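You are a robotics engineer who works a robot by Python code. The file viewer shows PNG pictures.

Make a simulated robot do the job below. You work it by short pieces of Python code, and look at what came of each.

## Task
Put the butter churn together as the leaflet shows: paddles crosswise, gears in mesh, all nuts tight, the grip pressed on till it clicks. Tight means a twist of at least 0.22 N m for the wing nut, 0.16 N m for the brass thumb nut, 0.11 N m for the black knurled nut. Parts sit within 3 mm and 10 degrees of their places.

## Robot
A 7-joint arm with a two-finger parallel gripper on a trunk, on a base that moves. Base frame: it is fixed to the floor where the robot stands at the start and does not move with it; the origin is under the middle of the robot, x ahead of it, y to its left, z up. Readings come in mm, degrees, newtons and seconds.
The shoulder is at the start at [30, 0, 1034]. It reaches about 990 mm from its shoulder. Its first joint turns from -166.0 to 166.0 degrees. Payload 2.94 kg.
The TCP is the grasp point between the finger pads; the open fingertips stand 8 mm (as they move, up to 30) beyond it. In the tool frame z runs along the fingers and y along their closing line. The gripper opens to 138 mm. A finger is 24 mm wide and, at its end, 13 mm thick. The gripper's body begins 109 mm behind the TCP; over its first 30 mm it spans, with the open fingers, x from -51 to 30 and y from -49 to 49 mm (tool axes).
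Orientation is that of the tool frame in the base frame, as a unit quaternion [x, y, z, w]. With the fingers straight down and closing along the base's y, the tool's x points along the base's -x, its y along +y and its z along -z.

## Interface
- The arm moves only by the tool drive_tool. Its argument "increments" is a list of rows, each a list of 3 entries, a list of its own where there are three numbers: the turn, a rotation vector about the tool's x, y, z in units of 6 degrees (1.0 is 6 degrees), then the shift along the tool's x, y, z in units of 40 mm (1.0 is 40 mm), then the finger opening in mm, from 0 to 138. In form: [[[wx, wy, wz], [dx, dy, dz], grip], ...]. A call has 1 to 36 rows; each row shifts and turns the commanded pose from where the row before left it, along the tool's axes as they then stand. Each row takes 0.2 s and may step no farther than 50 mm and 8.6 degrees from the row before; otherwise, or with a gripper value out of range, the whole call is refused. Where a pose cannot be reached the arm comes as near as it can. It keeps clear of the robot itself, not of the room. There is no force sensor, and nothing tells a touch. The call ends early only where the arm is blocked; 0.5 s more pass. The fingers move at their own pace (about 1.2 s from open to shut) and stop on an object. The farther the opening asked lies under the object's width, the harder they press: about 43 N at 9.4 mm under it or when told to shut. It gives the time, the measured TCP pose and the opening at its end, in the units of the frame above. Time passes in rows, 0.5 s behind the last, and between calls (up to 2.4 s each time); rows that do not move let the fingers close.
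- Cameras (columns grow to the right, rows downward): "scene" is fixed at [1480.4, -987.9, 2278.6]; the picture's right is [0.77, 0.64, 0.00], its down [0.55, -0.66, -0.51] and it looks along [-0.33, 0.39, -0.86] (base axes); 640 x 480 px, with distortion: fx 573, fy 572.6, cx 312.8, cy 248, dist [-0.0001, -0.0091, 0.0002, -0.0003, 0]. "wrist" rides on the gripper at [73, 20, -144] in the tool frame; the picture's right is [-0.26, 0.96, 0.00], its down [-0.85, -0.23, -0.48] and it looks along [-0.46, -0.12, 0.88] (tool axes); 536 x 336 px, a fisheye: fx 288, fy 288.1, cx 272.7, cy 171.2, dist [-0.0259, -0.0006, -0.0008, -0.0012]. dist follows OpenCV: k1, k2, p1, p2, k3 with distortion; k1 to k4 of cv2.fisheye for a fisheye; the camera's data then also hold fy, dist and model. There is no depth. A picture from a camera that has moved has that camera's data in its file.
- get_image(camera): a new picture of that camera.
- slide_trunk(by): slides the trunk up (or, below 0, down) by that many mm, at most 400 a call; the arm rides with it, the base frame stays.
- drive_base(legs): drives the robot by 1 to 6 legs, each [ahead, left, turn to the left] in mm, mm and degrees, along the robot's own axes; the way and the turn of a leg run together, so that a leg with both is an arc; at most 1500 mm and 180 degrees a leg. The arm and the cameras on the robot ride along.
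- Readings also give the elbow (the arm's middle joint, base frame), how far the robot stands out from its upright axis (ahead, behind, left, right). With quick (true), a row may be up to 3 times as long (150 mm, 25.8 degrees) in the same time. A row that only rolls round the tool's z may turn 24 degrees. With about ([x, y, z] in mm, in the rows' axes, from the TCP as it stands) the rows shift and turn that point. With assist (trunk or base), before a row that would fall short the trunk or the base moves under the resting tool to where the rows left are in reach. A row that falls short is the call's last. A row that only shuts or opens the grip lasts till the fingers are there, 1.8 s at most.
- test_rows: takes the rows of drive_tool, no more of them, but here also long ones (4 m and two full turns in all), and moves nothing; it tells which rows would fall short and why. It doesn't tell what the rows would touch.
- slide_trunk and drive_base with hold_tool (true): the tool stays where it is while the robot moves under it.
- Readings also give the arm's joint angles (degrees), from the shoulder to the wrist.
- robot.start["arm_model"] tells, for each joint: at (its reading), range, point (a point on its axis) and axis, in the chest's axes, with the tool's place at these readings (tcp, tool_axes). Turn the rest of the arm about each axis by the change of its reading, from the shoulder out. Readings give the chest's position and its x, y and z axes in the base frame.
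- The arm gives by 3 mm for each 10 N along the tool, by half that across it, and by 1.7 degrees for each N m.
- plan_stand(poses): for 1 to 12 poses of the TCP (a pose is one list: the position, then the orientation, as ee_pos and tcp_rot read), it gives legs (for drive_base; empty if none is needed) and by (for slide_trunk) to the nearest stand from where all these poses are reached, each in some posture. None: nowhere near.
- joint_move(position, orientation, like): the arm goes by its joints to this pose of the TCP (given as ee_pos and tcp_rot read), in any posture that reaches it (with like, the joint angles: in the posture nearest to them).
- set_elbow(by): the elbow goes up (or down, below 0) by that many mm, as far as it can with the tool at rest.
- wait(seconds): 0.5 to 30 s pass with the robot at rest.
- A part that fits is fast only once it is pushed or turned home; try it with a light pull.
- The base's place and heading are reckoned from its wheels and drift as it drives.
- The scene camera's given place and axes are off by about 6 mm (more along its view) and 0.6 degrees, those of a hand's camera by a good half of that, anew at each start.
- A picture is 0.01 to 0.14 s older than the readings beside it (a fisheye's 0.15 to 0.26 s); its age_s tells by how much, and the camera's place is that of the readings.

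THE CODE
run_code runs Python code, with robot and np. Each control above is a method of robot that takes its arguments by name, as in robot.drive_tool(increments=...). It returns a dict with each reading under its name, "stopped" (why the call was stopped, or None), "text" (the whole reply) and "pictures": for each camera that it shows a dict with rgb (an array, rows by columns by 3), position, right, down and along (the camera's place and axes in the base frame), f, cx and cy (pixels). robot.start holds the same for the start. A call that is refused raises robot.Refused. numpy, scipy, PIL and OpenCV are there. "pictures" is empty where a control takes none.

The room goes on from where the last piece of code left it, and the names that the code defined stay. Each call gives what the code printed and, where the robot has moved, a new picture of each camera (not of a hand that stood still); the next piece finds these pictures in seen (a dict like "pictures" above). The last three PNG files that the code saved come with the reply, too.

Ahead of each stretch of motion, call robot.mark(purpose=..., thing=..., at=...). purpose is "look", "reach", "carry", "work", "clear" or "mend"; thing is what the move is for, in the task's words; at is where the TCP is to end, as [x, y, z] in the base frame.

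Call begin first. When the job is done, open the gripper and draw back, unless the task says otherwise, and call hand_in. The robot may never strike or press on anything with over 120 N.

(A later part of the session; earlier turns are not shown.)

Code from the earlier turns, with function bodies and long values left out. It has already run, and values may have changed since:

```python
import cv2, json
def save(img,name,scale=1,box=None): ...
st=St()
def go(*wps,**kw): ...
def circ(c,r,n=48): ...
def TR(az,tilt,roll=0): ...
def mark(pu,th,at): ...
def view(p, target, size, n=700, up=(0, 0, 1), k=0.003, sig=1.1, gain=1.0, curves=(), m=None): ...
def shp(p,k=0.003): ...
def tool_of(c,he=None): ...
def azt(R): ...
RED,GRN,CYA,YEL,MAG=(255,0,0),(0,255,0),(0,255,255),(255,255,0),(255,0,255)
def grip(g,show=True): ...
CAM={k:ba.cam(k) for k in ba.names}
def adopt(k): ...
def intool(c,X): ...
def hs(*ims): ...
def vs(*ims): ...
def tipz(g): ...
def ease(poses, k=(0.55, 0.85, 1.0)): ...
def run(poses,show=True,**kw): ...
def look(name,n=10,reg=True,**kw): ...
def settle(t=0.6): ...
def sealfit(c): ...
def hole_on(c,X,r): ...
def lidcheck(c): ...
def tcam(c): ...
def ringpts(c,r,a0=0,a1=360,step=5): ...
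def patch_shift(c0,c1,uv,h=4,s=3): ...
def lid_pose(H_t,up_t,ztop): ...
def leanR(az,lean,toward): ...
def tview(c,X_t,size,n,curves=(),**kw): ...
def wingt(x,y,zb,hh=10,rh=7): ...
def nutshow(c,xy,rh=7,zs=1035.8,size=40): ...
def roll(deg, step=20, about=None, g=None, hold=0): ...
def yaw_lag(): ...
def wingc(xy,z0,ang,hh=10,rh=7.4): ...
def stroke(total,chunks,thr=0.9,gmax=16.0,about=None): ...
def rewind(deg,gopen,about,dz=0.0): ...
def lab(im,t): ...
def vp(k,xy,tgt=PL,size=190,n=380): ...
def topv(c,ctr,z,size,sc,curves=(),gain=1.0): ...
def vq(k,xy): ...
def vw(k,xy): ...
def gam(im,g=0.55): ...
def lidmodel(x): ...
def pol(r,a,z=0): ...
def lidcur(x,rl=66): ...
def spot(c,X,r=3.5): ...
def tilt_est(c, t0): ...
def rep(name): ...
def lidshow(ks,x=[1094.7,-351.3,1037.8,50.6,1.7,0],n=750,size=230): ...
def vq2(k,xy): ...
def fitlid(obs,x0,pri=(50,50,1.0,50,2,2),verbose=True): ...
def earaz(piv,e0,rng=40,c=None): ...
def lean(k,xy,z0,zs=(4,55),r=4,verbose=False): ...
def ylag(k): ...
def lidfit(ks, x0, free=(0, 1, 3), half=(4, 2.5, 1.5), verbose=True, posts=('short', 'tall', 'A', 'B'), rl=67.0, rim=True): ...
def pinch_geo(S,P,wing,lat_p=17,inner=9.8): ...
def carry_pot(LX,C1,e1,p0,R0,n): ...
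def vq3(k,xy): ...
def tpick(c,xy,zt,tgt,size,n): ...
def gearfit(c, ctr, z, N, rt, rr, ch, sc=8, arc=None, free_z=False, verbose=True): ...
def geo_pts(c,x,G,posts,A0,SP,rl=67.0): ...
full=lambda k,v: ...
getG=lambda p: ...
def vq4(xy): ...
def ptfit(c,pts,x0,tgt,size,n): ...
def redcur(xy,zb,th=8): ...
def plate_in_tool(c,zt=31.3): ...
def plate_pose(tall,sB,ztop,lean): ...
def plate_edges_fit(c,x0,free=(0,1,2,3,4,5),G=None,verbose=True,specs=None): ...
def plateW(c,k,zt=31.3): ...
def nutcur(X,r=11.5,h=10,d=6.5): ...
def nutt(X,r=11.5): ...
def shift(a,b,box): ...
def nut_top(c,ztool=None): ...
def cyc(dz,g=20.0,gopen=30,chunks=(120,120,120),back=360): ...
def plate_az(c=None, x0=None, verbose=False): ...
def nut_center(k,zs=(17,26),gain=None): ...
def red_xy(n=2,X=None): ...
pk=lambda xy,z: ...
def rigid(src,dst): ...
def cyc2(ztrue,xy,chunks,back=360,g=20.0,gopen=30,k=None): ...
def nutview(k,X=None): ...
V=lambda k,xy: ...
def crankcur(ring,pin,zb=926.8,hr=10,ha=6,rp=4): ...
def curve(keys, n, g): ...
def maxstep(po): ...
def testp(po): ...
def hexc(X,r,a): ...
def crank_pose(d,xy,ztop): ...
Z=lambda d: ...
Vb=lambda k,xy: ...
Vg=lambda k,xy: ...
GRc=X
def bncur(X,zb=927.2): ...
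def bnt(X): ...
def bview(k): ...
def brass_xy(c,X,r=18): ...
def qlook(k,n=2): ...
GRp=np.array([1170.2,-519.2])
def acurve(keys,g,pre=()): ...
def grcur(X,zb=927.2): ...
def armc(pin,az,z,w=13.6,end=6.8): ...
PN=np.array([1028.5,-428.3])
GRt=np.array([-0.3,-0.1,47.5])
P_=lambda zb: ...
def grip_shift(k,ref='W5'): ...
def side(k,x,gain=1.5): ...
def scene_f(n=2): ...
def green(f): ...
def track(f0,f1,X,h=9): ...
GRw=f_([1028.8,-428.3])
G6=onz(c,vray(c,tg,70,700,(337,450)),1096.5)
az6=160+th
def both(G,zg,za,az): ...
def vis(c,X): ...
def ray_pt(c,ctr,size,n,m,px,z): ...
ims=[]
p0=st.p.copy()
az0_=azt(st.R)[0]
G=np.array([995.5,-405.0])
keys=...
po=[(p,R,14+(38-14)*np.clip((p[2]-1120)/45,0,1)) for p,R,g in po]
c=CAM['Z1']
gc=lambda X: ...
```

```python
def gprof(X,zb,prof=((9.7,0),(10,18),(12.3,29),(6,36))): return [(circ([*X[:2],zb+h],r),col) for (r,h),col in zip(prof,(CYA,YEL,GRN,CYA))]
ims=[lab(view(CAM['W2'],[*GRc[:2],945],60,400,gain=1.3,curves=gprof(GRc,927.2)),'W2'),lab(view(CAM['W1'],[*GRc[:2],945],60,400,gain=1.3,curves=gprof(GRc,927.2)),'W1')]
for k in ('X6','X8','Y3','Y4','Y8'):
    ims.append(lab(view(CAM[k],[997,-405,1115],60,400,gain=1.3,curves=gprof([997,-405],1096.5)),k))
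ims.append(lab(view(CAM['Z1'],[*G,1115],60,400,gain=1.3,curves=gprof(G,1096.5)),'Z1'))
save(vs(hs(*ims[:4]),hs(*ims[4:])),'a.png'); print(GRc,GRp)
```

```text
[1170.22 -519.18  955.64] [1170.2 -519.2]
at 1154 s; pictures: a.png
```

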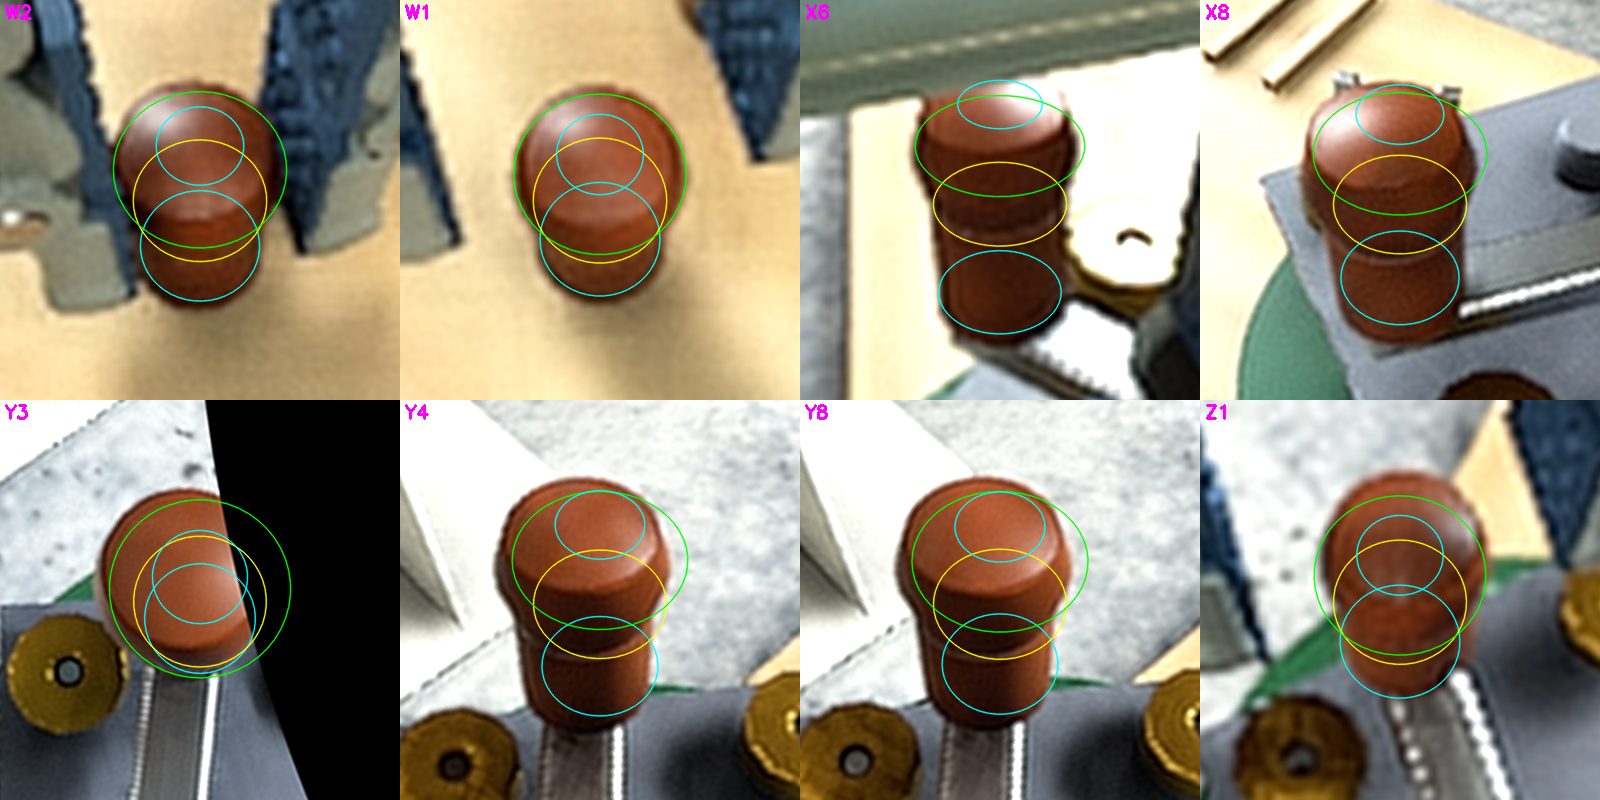

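```python
print([ (k,CAM[k]['gap']) for k in ('W2','W3','W5','W71','W80','W81','W9')], tipz(25))
adopt('Z1'); G=np.array([995.0,-403.0]); P=np.r_[G,1145.0]
mark('reach','brown grip',P)
go(dict(p=np.r_[G,1164],R=TR(130,0),v=10),dict(p=P,v=10),show=False); settle(0.6); look('Z2',8); c=CAM['Z2']
print(intool(np.r_[G,1127],*tool_of(c)) if False else tool_of(c)[1].inv().apply(np.r_[G,1127]-tool_of(c)[0]))
save(view(c,[*G,1120],70,700,gain=1.2,curves=gprof(G,1096.5)),'a.png')
```

```text
[('W2', 25.7), ('W3', 25.7), ('W5', 25.7), ('W71', 25.5), ('W80', 25.5), ('W81', 25.5), ('W9', 25.5)] 29.9
Z2 n 1460 med px 0.16 tool [ 995.24 -401.69 1144.06] [129.93  -0.    -0.14] d [ 0.06  0.11 -0.26  1.07 -1.85  1.66] sd [0.02 0.02 0.01 0.18 0.12 0.14] vs cmd 
   true - cmd [ 0.24  1.31 -0.94] [ 0.09 -0.11 -0.07]
[ 0.85  1.07 17.06]
at 1155 s; pictures: scene, wrist, a.png
```

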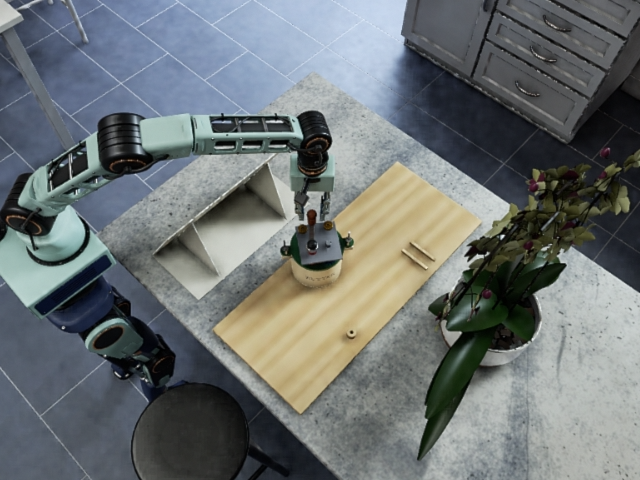

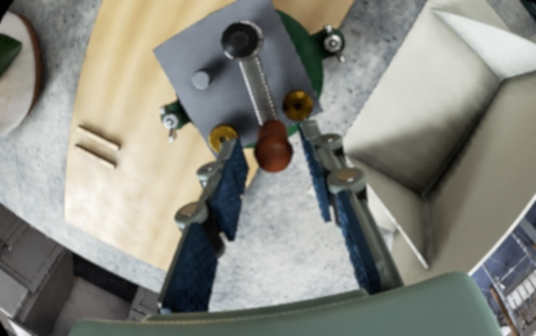

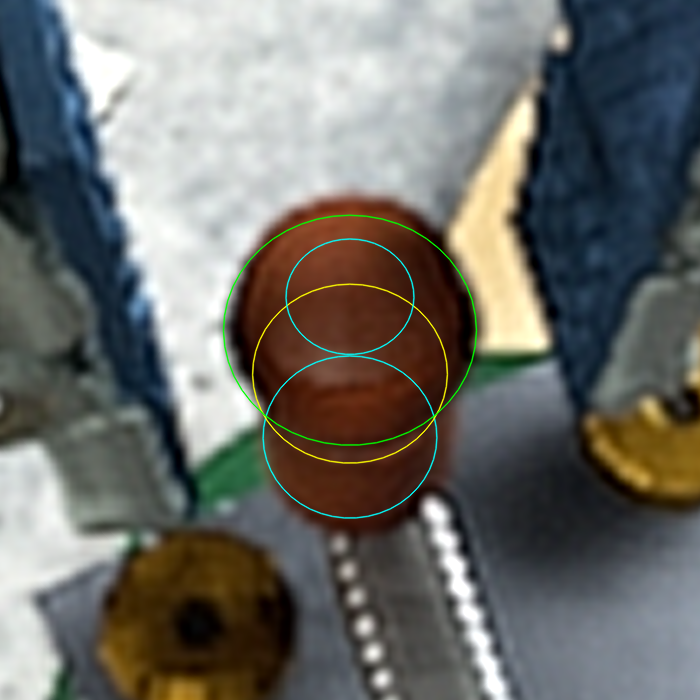

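```python
adopt('Z2'); P0=st.p.copy()
mark('work','brown grip',P0+[0,0,4])
grip(24.6,show=False); settle(0.5); look('Z3',8); print('gap',st.gap)
f0=scene_f(4)
go(dict(p=P0+[0,0,4],v=2),show=False); settle(0.6); look('Z4',8); print('gap',st.gap)
f1=scene_f(4)
print('grip shift px',grip_shift('Z4','Z3'))
print('rise true',tool_of(CAM['Z4'])[0]-tool_of(CAM['Z3'])[0])
ims=[lab(view(CAM[k],[*G,1100],130,700,gain=1.2,curves=gprof(G,1096.5)),k) for k in ('Z3','Z4')]
save(hs(*ims),'a.png')
```

```text
Z3 n 1260 med px 0.16 tool [ 995.17 -401.69 1144.18] [129.93  -0.    -0.14] d [ 0.06  0.11 -0.26  1.01 -1.86  1.67] sd [0.02 0.02 0.02 0.2  0.13 0.15] vs cmd 
   true - cmd [-0.07 -0.    0.12] [ 0. -0.  0.]
gap 25.4
Z4 n 1310 med px 0.16 tool [ 995.2  -401.93 1148.14] [129.92   0.01  -0.17] d [-0.02  0.09 -0.24 -0.39 -0.89  1.2 ] sd [0.02 0.02 0.02 0.2  0.13 0.15] vs cmd 
   true - cmd [-0.04 -0.24  0.08] [ 0.03 -0.02 -0.  ]
gap 25.4
grip shift px [-0.03 -2.31]
rise true [ 0.03 -0.24  3.95]
at 1158 s; pictures: scene, wrist, a.png
```

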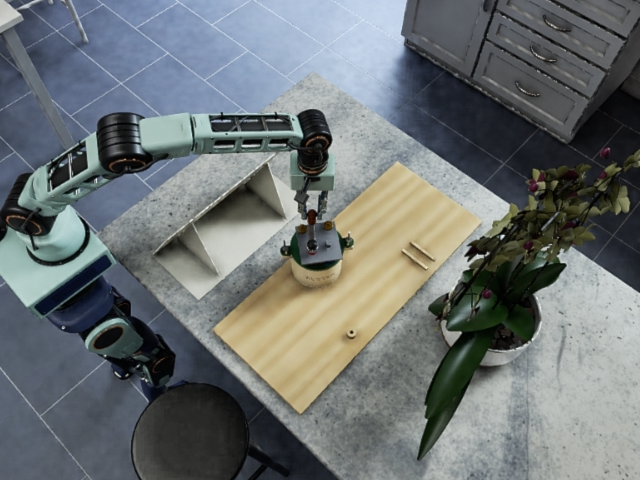

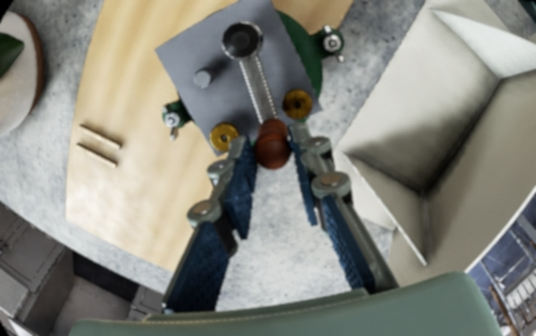

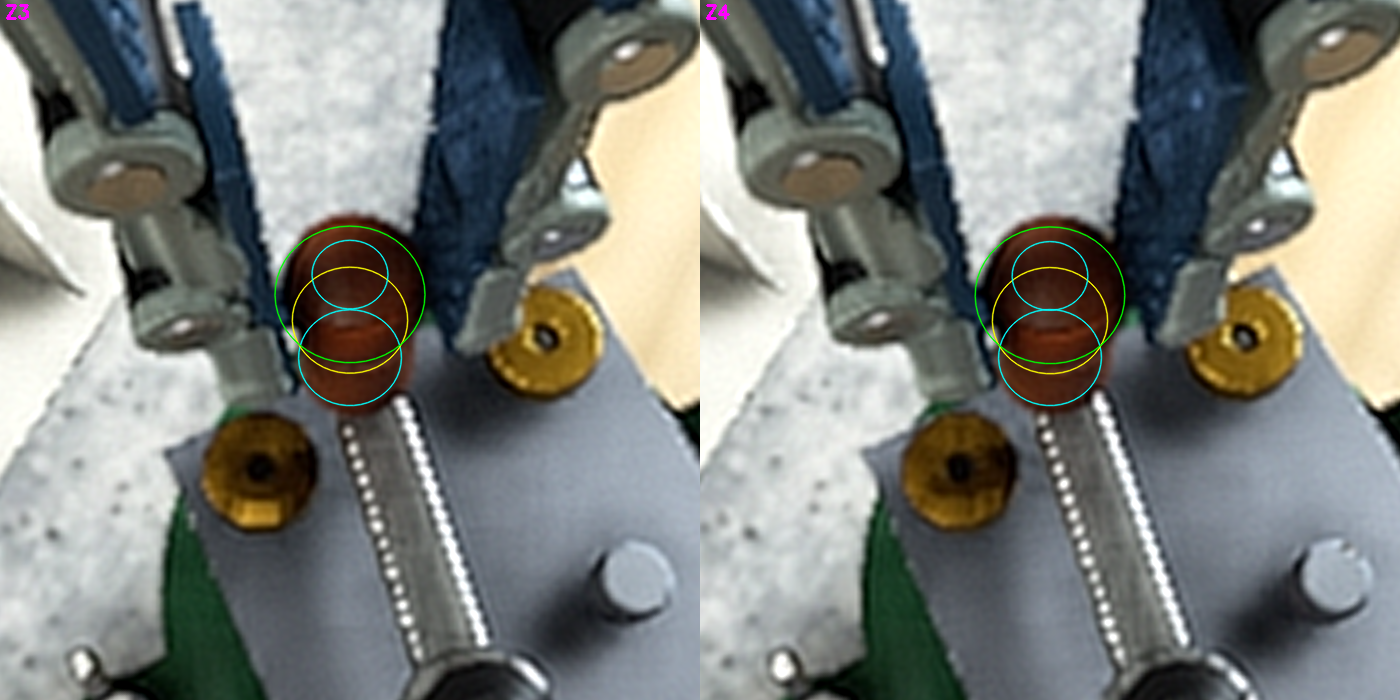

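```python
P1=st.p.copy()
mark('work','brown grip',P1+[0,0,3])
grip(21.5,show=False); settle(0.5); look('Z5',8); print('gap',st.gap)
def rep(k,ref,dz):
    d=tool_of(CAM[k])[0]-tool_of(CAM[ref])[0]; print(k,'cmd dz',dz,'true',d,'force N',round((dz-d[2])/0.3,1),'grip shift px',grip_shift(k,ref),'gap',st.gap)
go(dict(p=P1+[0,0,3],v=1.5),show=False); settle(0.6); look('Z6',8); rep('Z6','Z5',3)
ims=[lab(view(CAM[k],[*G,1100],130,700,gain=1.2,curves=gprof(G,1096.5)),k) for k in ('Z5','Z6')]
save(hs(*ims),'a.png')
```

```text
Z5 n 1289 med px 0.16 tool [ 995.18 -401.88 1148.02] [129.91  -0.    -0.17] d [-0.02  0.09 -0.24 -0.33 -0.81  1.2 ] sd [0.02 0.02 0.02 0.2  0.13 0.15] vs cmd 
   true - cmd [-0.06 -0.19 -0.04] [ 0.02 -0.02 -0.02]
gap 25.4
Z6 n 1306 med px 0.17 tool [ 995.11 -402.97 1150.43] [129.94   0.02  -0.16] d [-0.11  0.17 -0.27  1.13 -0.92  0.92] sd [0.02 0.02 0.02 0.2  0.13 0.15] vs cmd 
   true - cmd [-0.13 -1.28 -0.63] [ 0.03 -0.    0.01]
Z6 cmd dz 3 true [-0.07 -1.09  2.41] force N 2.0 grip shift px [0.22 0.27] gap 25.4
at 1160 s; pictures: scene, wrist, a.png
```

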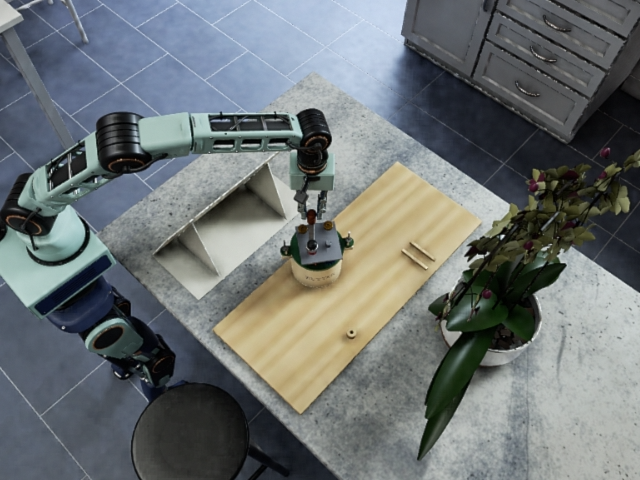

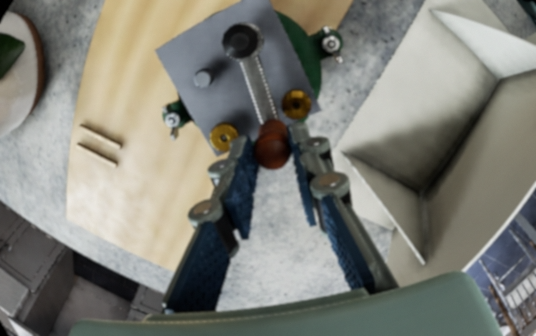

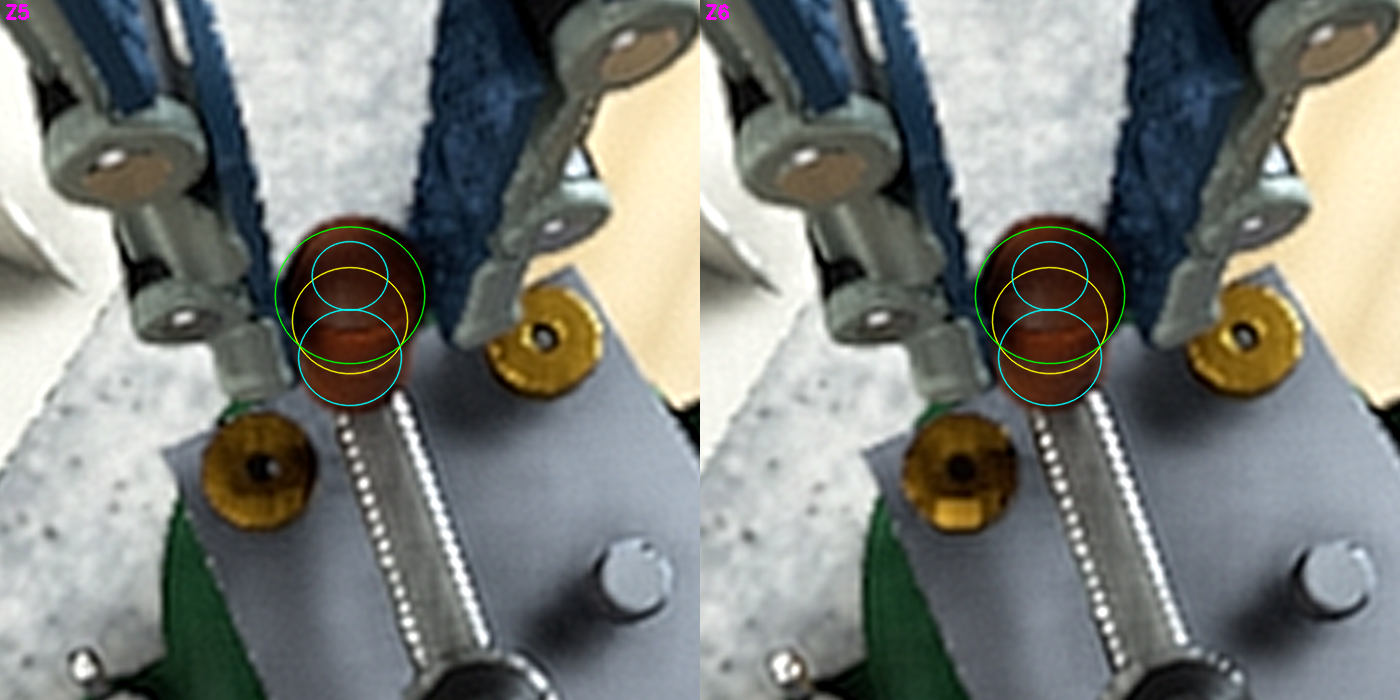

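```python
f5=scene_f(6)
mark('work','brown grip',P1+[0,0,7])
go(dict(p=P1+[0,0,7],v=2),show=False); settle(0.6); look('Z7',8); rep('Z7','Z5',7)
f7=scene_f(6)
ims=[lab(view(CAM[k],[*G,1100],130,700,gain=1.2,curves=gprof(G,1096.5)),k) for k in ('Z5','Z7')]
save(hs(*ims),'a.png')
s=dict(CAM['S']); ims=[]
for f,nm in ((f0,'before'),(f5,'+3'),(f7,'+7')):
    s={k:v for k,v in CAM['S'].items() if not isinstance(k,tuple)}; s['f32']=f; ims.append(lab(view(s,[1010,-420,1095],130,520,gain=1.3,curves=gprof(G,1096.5)[:1]),nm))
save(hs(*ims),'b.png')
```

```text
Z7 n 1307 med px 0.16 tool [ 996.78 -402.94 1153.37] [129.8   -0.15  -0.08] d [-0.07  0.15 -0.18 -0.05 -0.17  1.53] sd [0.02 0.02 0.02 0.2  0.13 0.15] vs cmd 
   true - cmd [ 1.54 -1.25 -1.69] [-0.15 -0.05 -0.12]
Z7 cmd dz 7 true [ 1.6  -1.06  5.35] force N 5.5 grip shift px [0.48 0.62] gap 25.4
at 1162 s; pictures: scene, wrist, a.png, b.png
```

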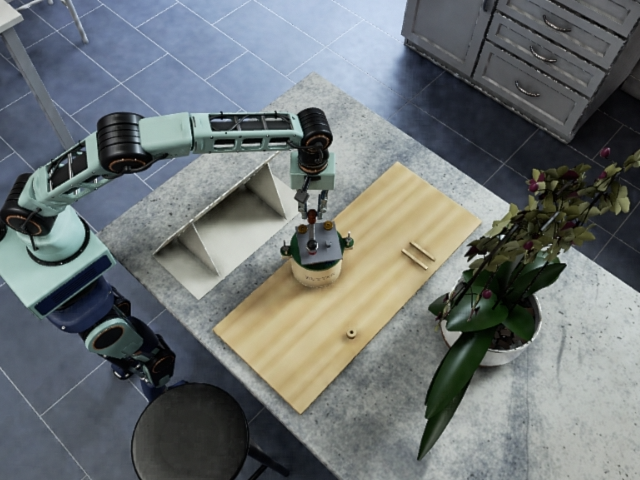

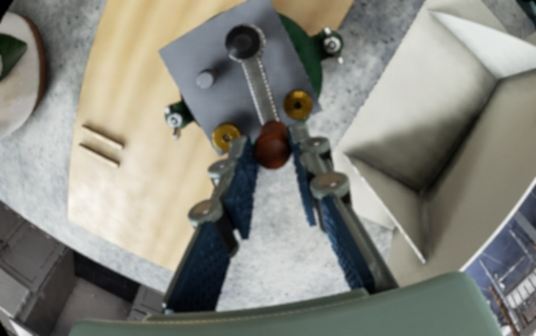

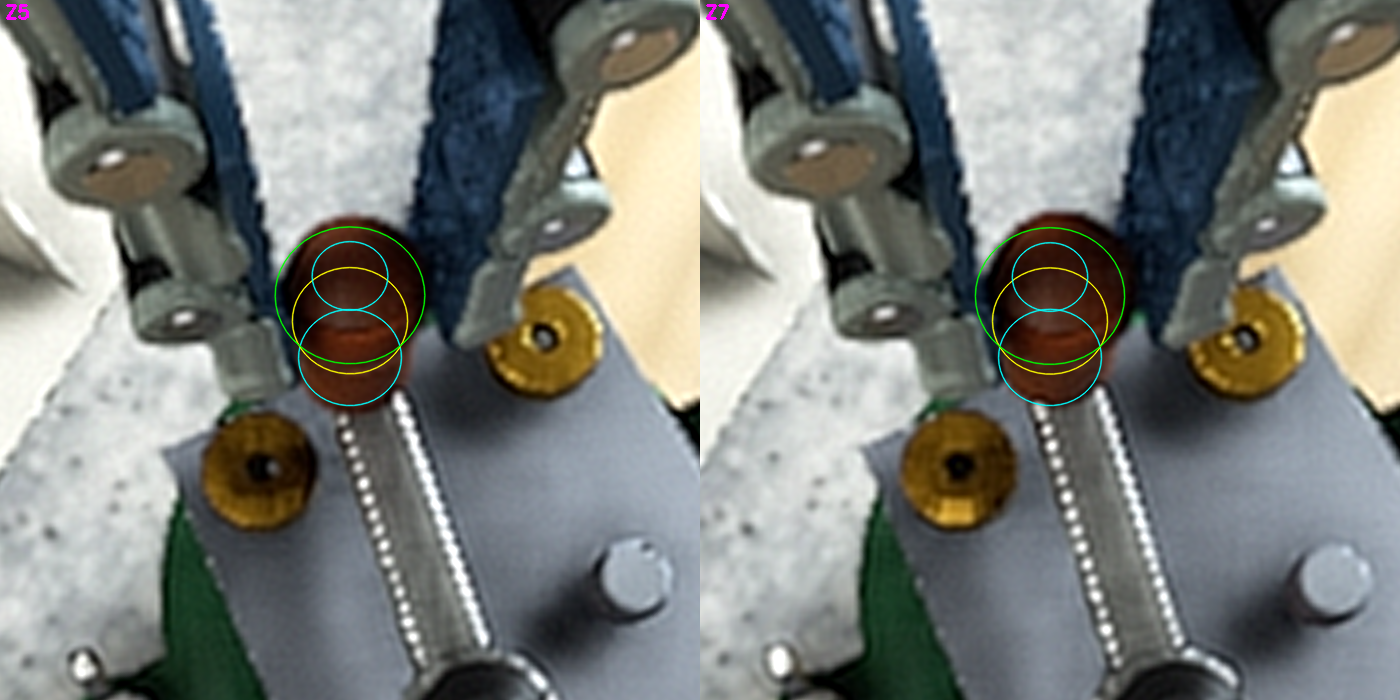

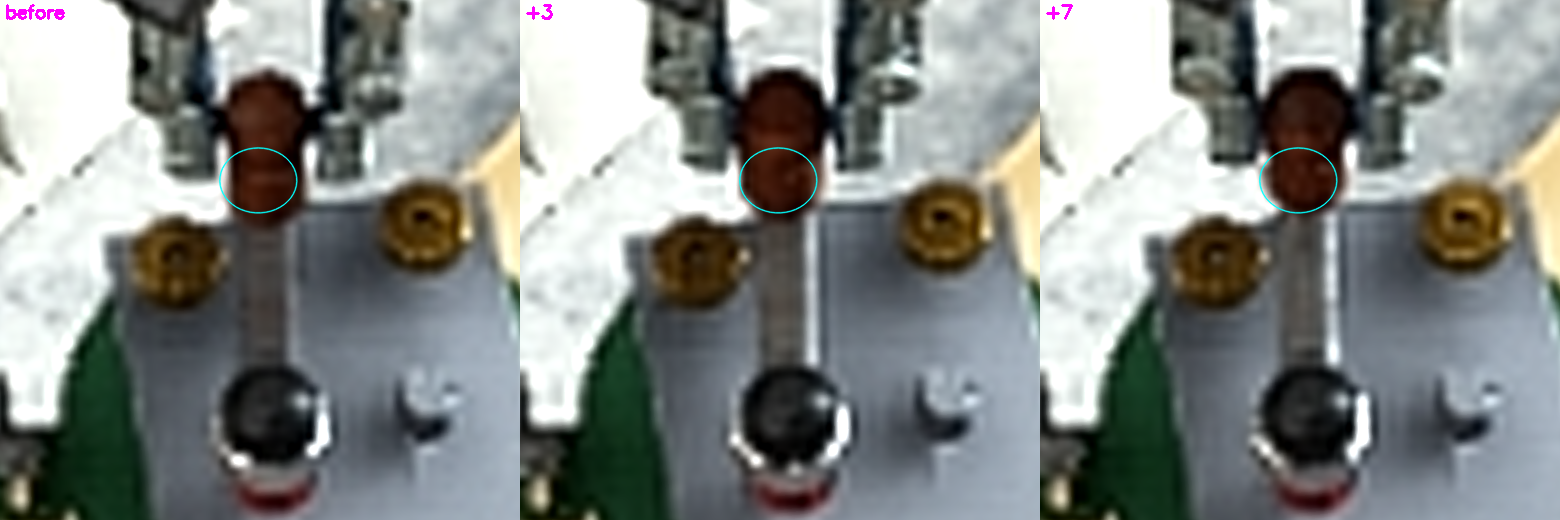

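```python
P2=P1+[0,0,7.5]+pol(3.0,322)
mark('work','brown grip',P2)
go(dict(p=P2,n=3),show=False); settle(0.6); look('Z8',8); rep('Z8','Z5',7.5)
f8=scene_f(6)
ims=[lab(view(CAM[k],[*G,1100],150,700,gain=1.2,curves=gprof(G,1096.5)),k) for k in ('Z5','Z8')]
save(hs(*ims),'a.png')
ims=[]
for f,nm in ((f0,'before'),(f7,'+7'),(f8,'side eased')):
    s={k:v for k,v in CAM['S'].items() if not isinstance(k,tuple)}; s['f32']=f; ims.append(lab(view(s,[1010,-420,1095],130,520,gain=1.3,curves=gprof(G,1096.5)[:1]),nm))
save(hs(*ims),'b.png')
```

```text
Z8 n 1343 med px 0.16 tool [ 997.87 -403.77 1155.14] [129.85  -0.01  -0.12] d [-0.04  0.1  -0.28  1.29 -0.49  1.51] sd [0.02 0.02 0.02 0.2  0.13 0.15] vs cmd 
   true - cmd [ 0.27 -0.23 -0.42] [-0.01  0.01 -0.08]
Z8 cmd dz 7.5 true [ 2.69 -1.89  7.12] force N 1.3 grip shift px [0.53 0.89] gap 25.4
at 1163 s; pictures: scene, wrist, a.png, b.png
```

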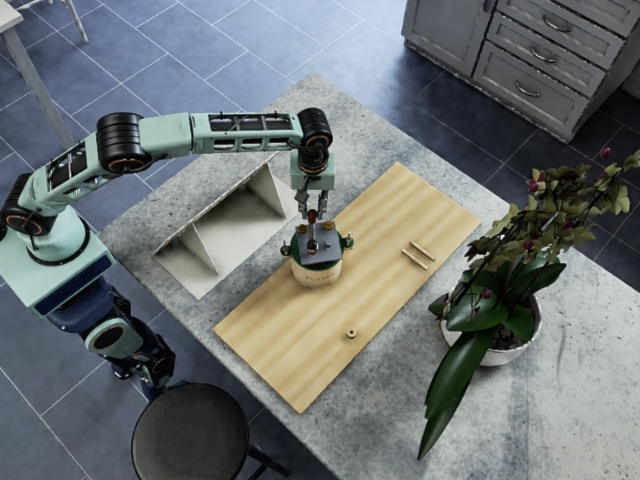

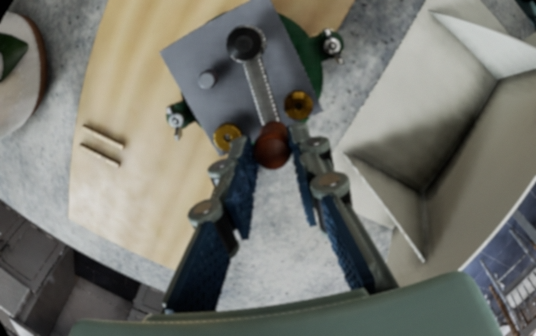

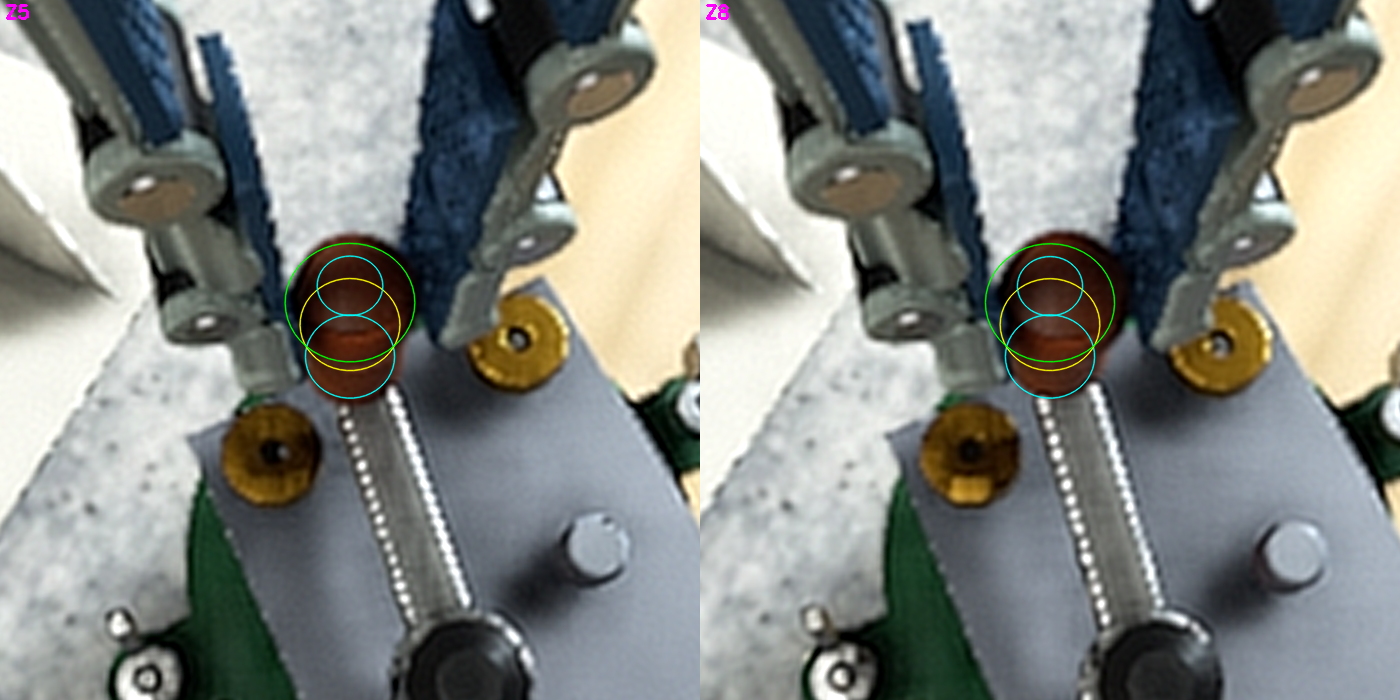

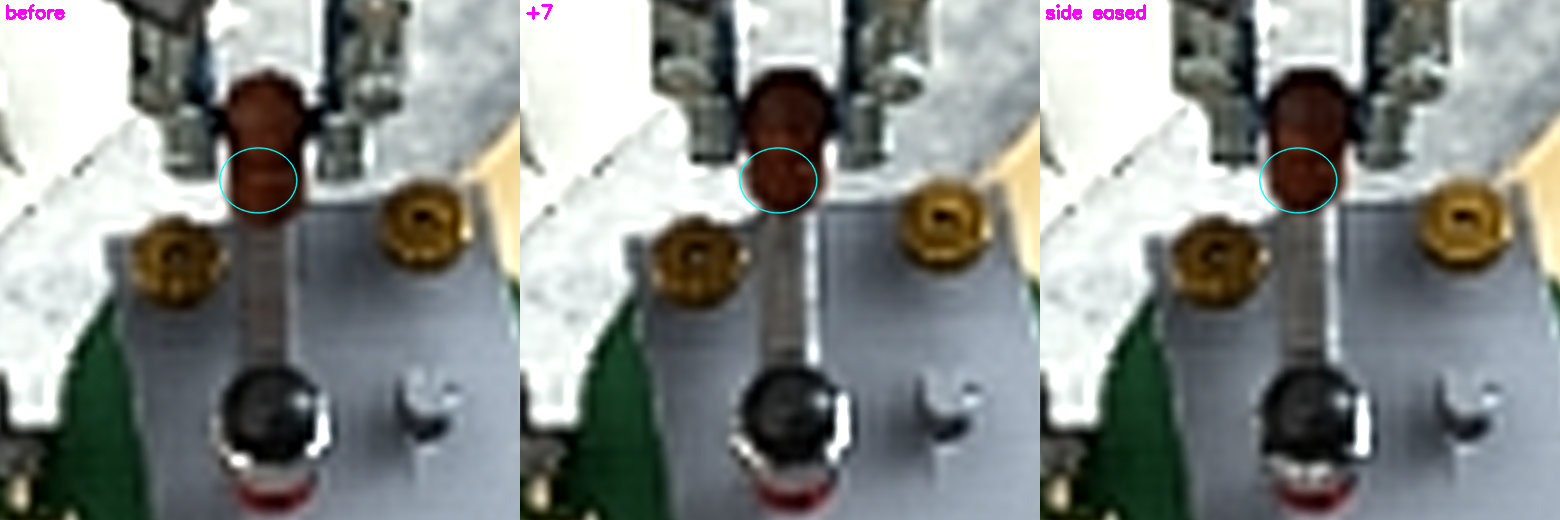

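```python
P3=P2+[0,0,2.8]+pol(1.3,322)
mark('work','brown grip',P3)
go(dict(p=P3,n=2),show=False); settle(0.6); look('Z9',8); rep('Z9','Z5',10.3)
f9=scene_f(6)
ims=[lab(view(CAM[k],[1015,-425,1100],170,700,gain=1.2,curves=gprof(G,1096.5)),k) for k in ('Z5','Z9')]
save(hs(*ims),'a.png')
ims=[]
for f,nm in ((f0,'before'),(f8,'side eased'),(f9,'+10')):
    s={k:v for k,v in CAM['S'].items() if not isinstance(k,tuple)}; s['f32']=f; ims.append(lab(view(s,[1010,-420,1095],130,520,gain=1.3,curves=gprof(G,1096.5)[:1]),nm))
save(hs(*ims),'b.png')
```

```text
Z9 n 1356 med px 0.17 tool [ 998.64 -404.34 1156.93] [129.84  -0.04  -0.07] d [-0.08  0.09 -0.26  0.81 -0.72  0.81] sd [0.02 0.02 0.02 0.2  0.13 0.15] vs cmd 
   true - cmd [ 0.01  0.   -1.43] [-0.07  0.03 -0.09]
Z9 cmd dz 10.3 true [ 3.46 -2.46  8.91] force N 4.6 grip shift px [0.41 0.88] gap 25.4
at 1164 s; pictures: scene, wrist, a.png, b.png
```

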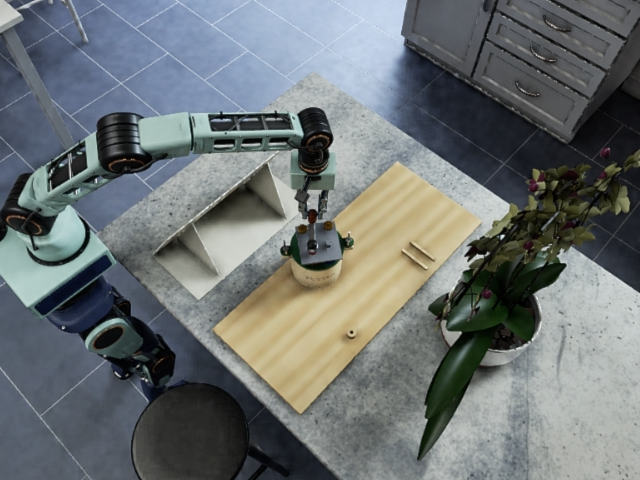

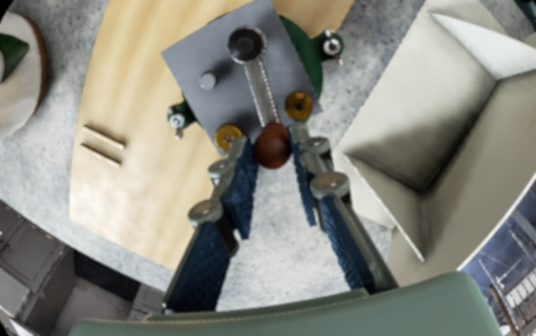

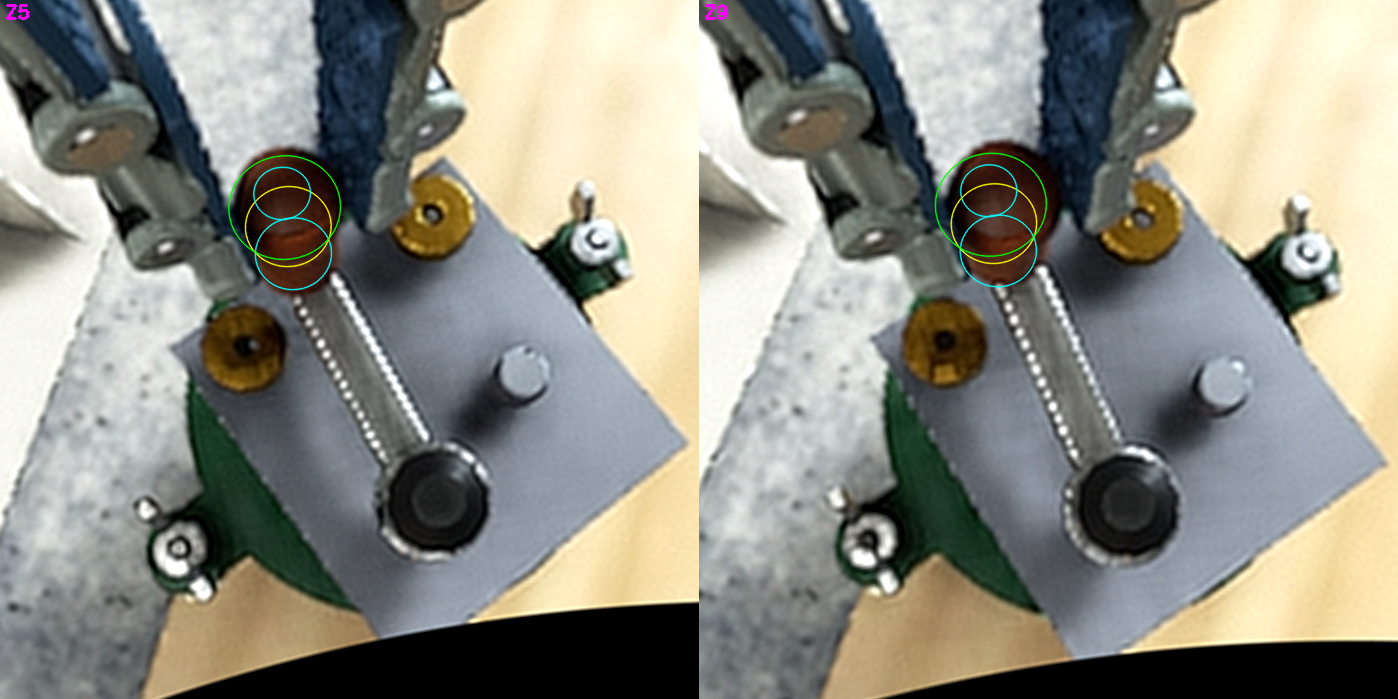

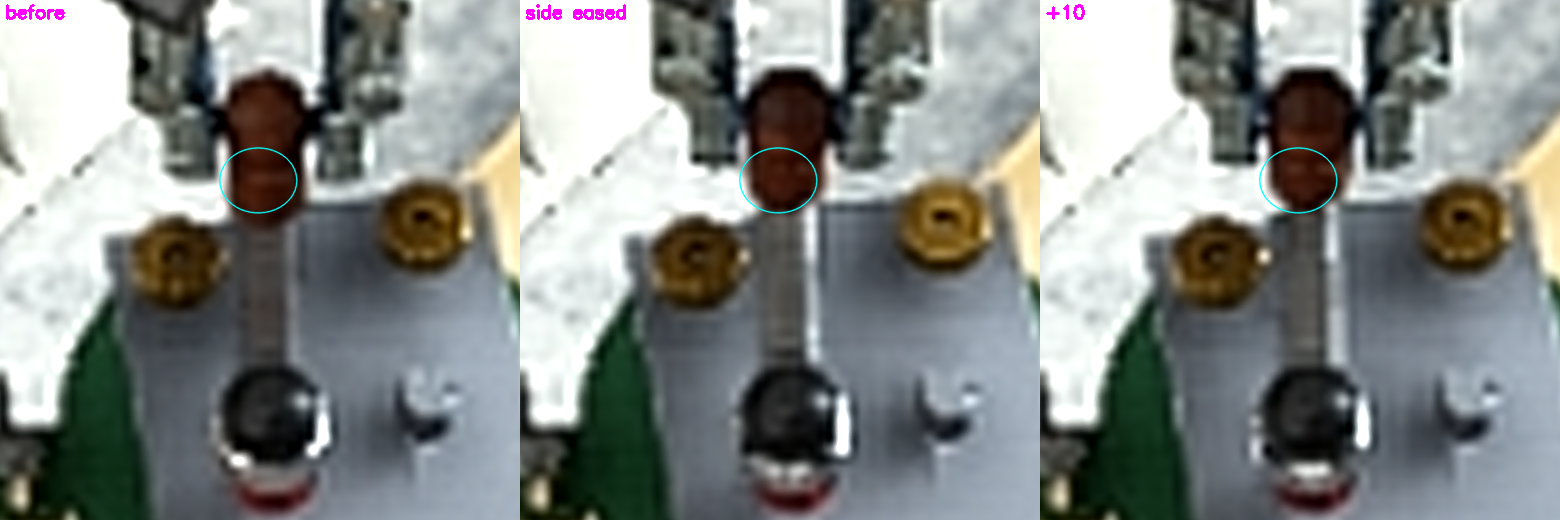

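```python
mark('work','brown grip',P3)
l0=np.mean([np.mean(yaw_lag()) for _ in range(3)])
roll(-12,6); settle(0.6); look('Z10',8); l1=np.mean([np.mean(yaw_lag()) for _ in range(3)]); print('lag change',l1-l0,'gap',st.gap)
f10=scene_f(6)
ims=[lab(view(CAM[k],[1015,-425,1100],170,700,gain=1.2,curves=gprof(G,1096.5)),k) for k in ('Z9','Z10')]
save(hs(*ims),'a.png')
ims=[]
for f,nm in ((f0,'before'),(f9,'+10'),(f10,'twisted')):
    s={k:v for k,v in CAM['S'].items() if not isinstance(k,tuple)}; s['f32']=f; ims.append(lab(view(s,[1010,-420,1095],130,520,gain=1.3,curves=gprof(G,1096.5)[:1]),nm))
save(hs(*ims),'b.png')
```

```text
Z10 n 1134 med px 0.17 tool [ 998.86 -403.82 1158.08] [141.66   0.01   0.07] d [-0.12  0.16 -0.2   0.27 -0.31  1.79] sd [0.03 0.02 0.02 0.23 0.13 0.17] vs cmd 
   true - cmd [ 0.23  0.52 -0.28] [-0.14  0.16 -0.26]
lag change -0.175956196188282 gap 25.8
at 1165 s; pictures: scene, wrist, a.png, b.png
```

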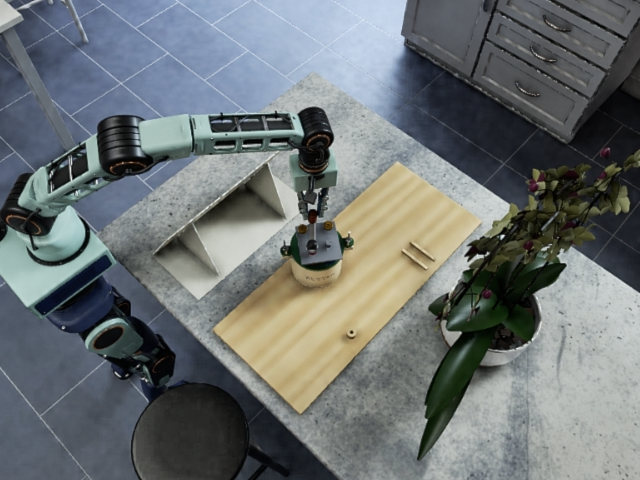

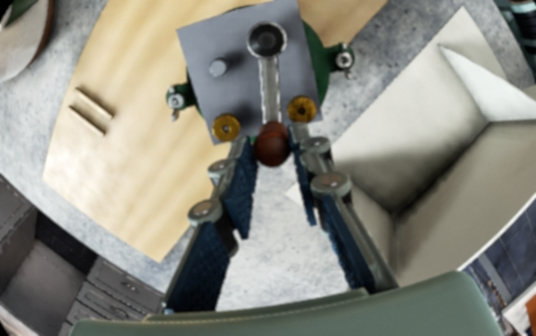

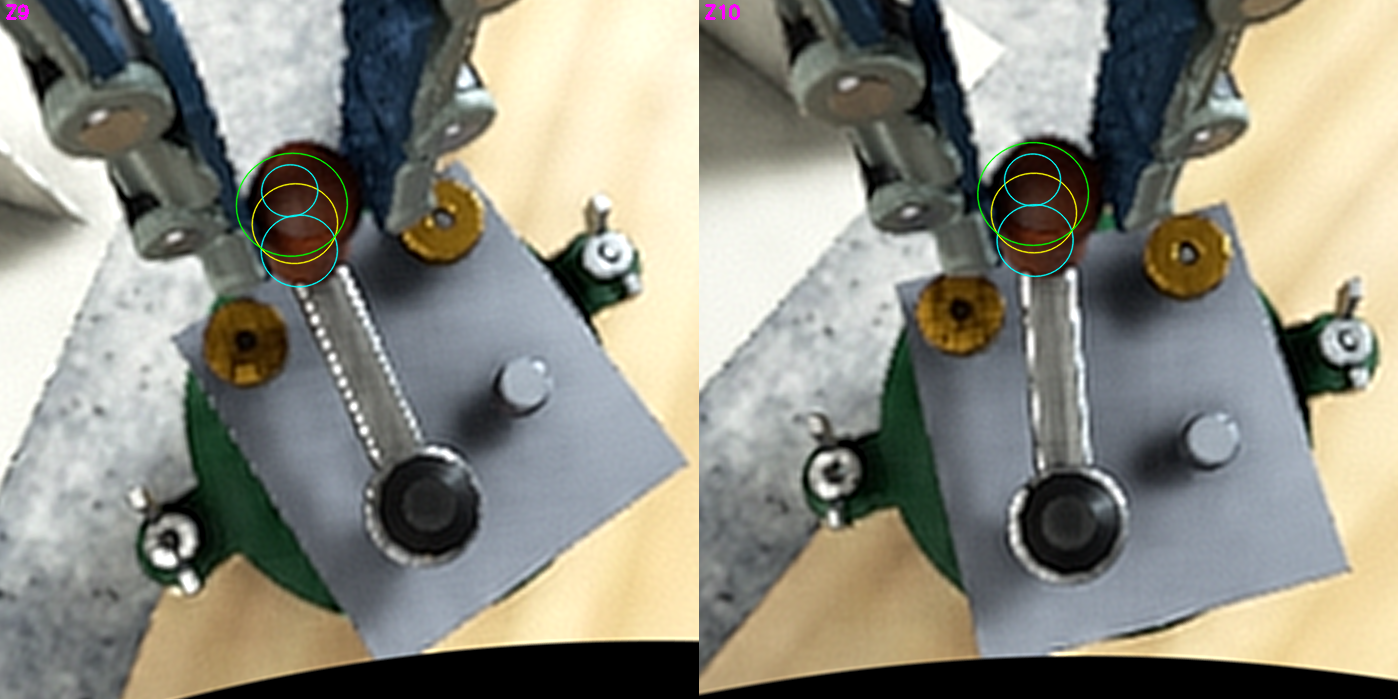

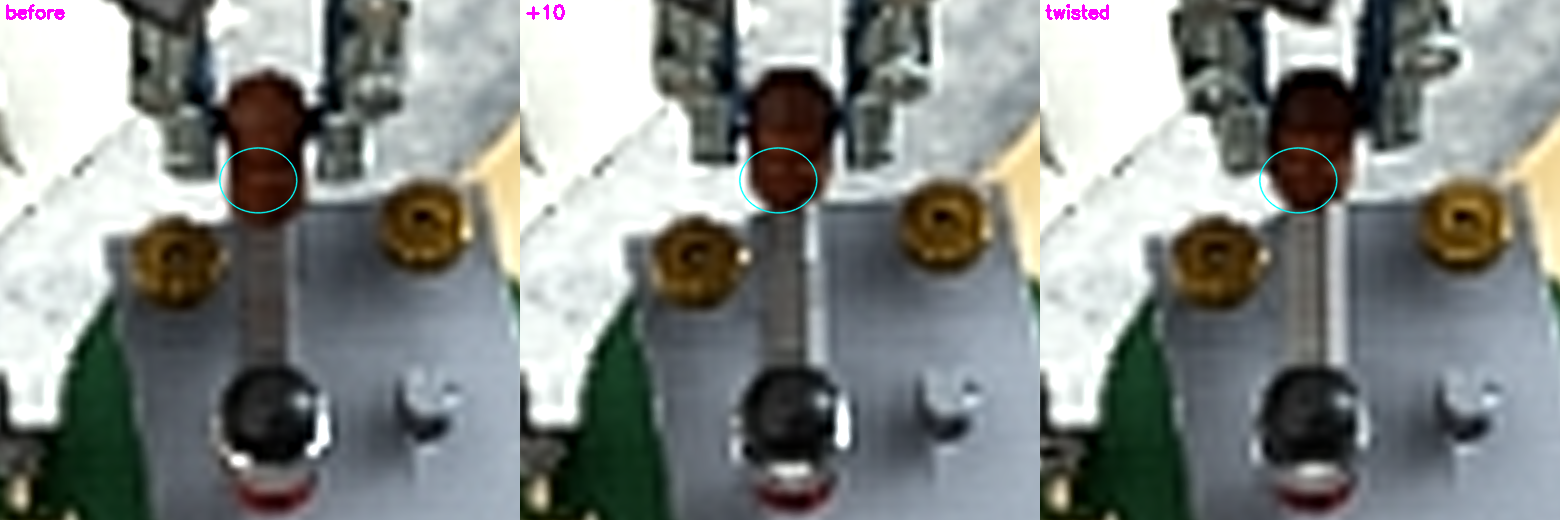

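```python
for k in ('Z5','Z6','Z7','Z8','Z9','Z10'):
    c=CAM[k]; f=c['f32']; ch=cv2.GaussianBlur(((f[...,0]-f[...,2])/(f.sum(2)+30)).astype(np.float32),(0,0),0.6)
    col=ch[110:180,268:277].mean(1); 
    # lower (bulb top) edge and upper (foot) edge rows
    th=0.5*(col[35:52].mean()+col[64:].mean()); i=52+np.argmax(col[52:]<th); e1=110+i-1+(col[i-1]-th)/(col[i-1]-col[i])
    th=0.5*(col[16:24].mean()+col[:5].mean()); i=np.argmax(col>th); e0=110+i-1+(th-col[i-1])/(col[i]-col[i-1])
    print(k,'foot edge',round(e0,2),'top edge',round(e1,2),'shift',grip_shift(k,'Z5'),np.round(tool_of(c)[0],2))
ims=[lab(cv2.resize(np.clip(shp(CAM[k])[20:190,215:325]*1.3,0,255).astype(np.uint8),None,fx=4.5,fy=4.5,interpolation=cv2.INTER_CUBIC),k) for k in ('Z5','Z9','Z10')]
save(hs(*ims),'a.png')
```

```text
Z5 foot edge 118.86 top edge 167.95 shift [0. 0.] [ 995.18 -401.88 1148.02]
Z6 foot edge 119.52 top edge 167.88 shift [0.22 0.27] [ 995.11 -402.97 1150.43]
Z7 foot edge 121.05 top edge 167.8 shift [0.48 0.62] [ 996.78 -402.94 1153.37]
Z8 foot edge 121.84 top edge 167.84 shift [0.53 0.89] [ 997.87 -403.77 1155.14]
Z9 foot edge 122.48 top edge 167.71 shift [0.41 0.88] [ 998.64 -404.34 1156.93]
Z10 foot edge 121.59 top edge 165.0 shift [-0.13 -0.96] [ 998.86 -403.82 1158.08]
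at 1165 s; pictures: a.png
```

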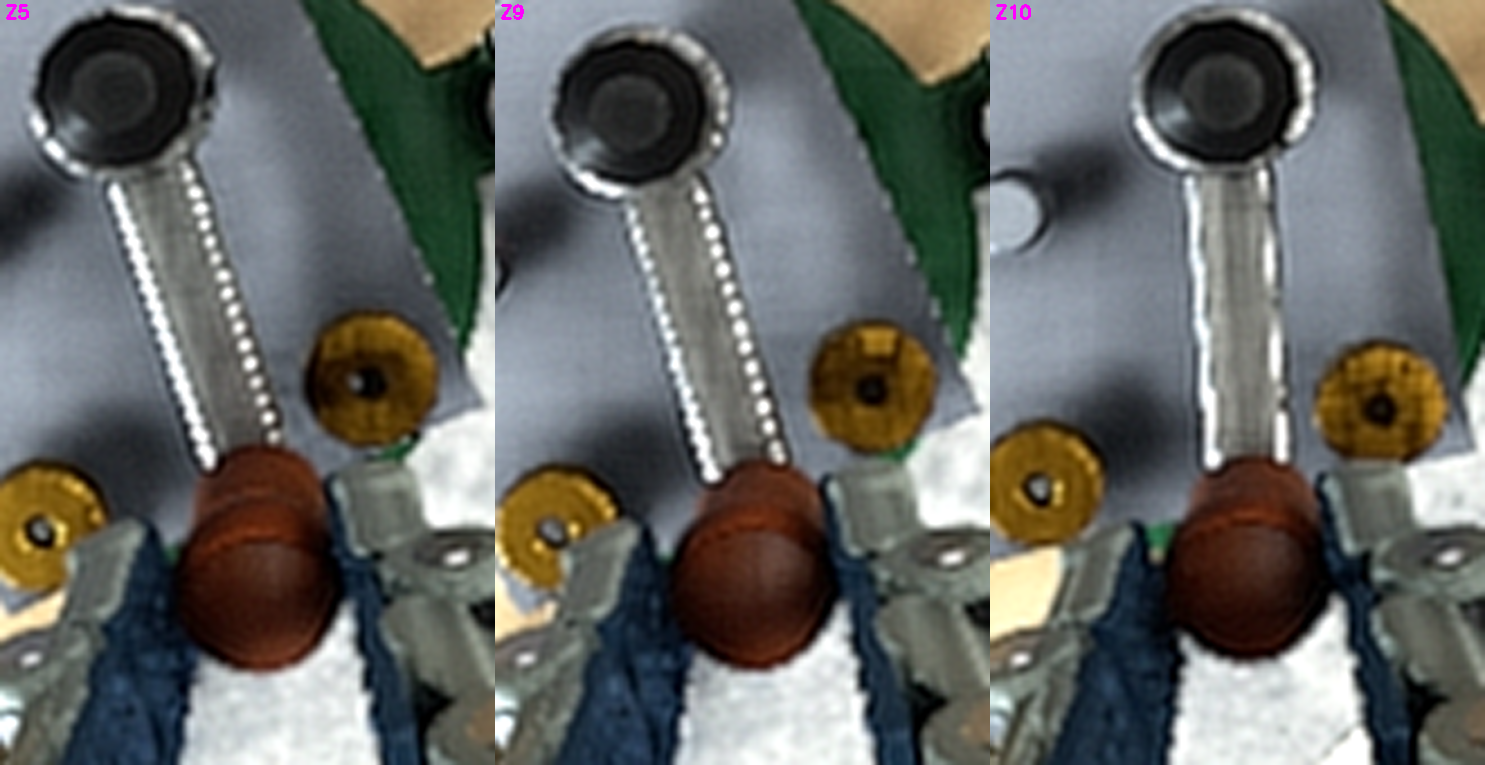

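```python
P4=P1+[0,0,-1.0]+pol(0.8,135)
mark('work','brown grip',P4)
go(dict(p=P4,v=3),show=False); settle(0.5); look('Z11',8)
mark('clear','brown grip',P4)
grip(42,show=False); settle(0.5); look('Z12',8)
f12=scene_f(6)
ims=[lab(view(CAM[k],[1015,-425,1100],170,700,gain=1.2,curves=gprof(G,1096.5)),k) for k in ('Z2','Z12')]
save(hs(*ims),'a.png')
ims=[]
for f,nm in ((f0,'before'),(f10,'twisted'),(f12,'after')):
    s={k:v for k,v in CAM['S'].items() if not isinstance(k,tuple)}; s['f32']=f; ims.append(lab(view(s,[1010,-420,1095],130,520,gain=1.3,curves=gprof(G,1096.5)[:1]),nm))
save(hs(*ims),'b.png')
```

```text
Z11 n 1070 med px 0.17 tool [ 994.48 -401.54 1148.32] [141.78   0.06   0.01] d [ 0.01  0.16 -0.3   0.4  -1.24  0.39] sd [0.03 0.02 0.02 0.23 0.13 0.17] vs cmd 
   true - cmd [-0.19 -0.42  1.26] [-0.06  0.16 -0.15]
Z12 n 1248 med px 0.17 tool [ 994.76 -401.58 1147.29] [141.78   0.06   0.04] d [-0.08  0.05 -0.21  0.84 -1.02  0.88] sd [0.03 0.02 0.02 0.21 0.12 0.16] vs cmd 
   true - cmd [ 0.09 -0.46  0.23] [-0.08  0.18 -0.15]
at 1168 s; pictures: scene, wrist, a.png, b.png
```

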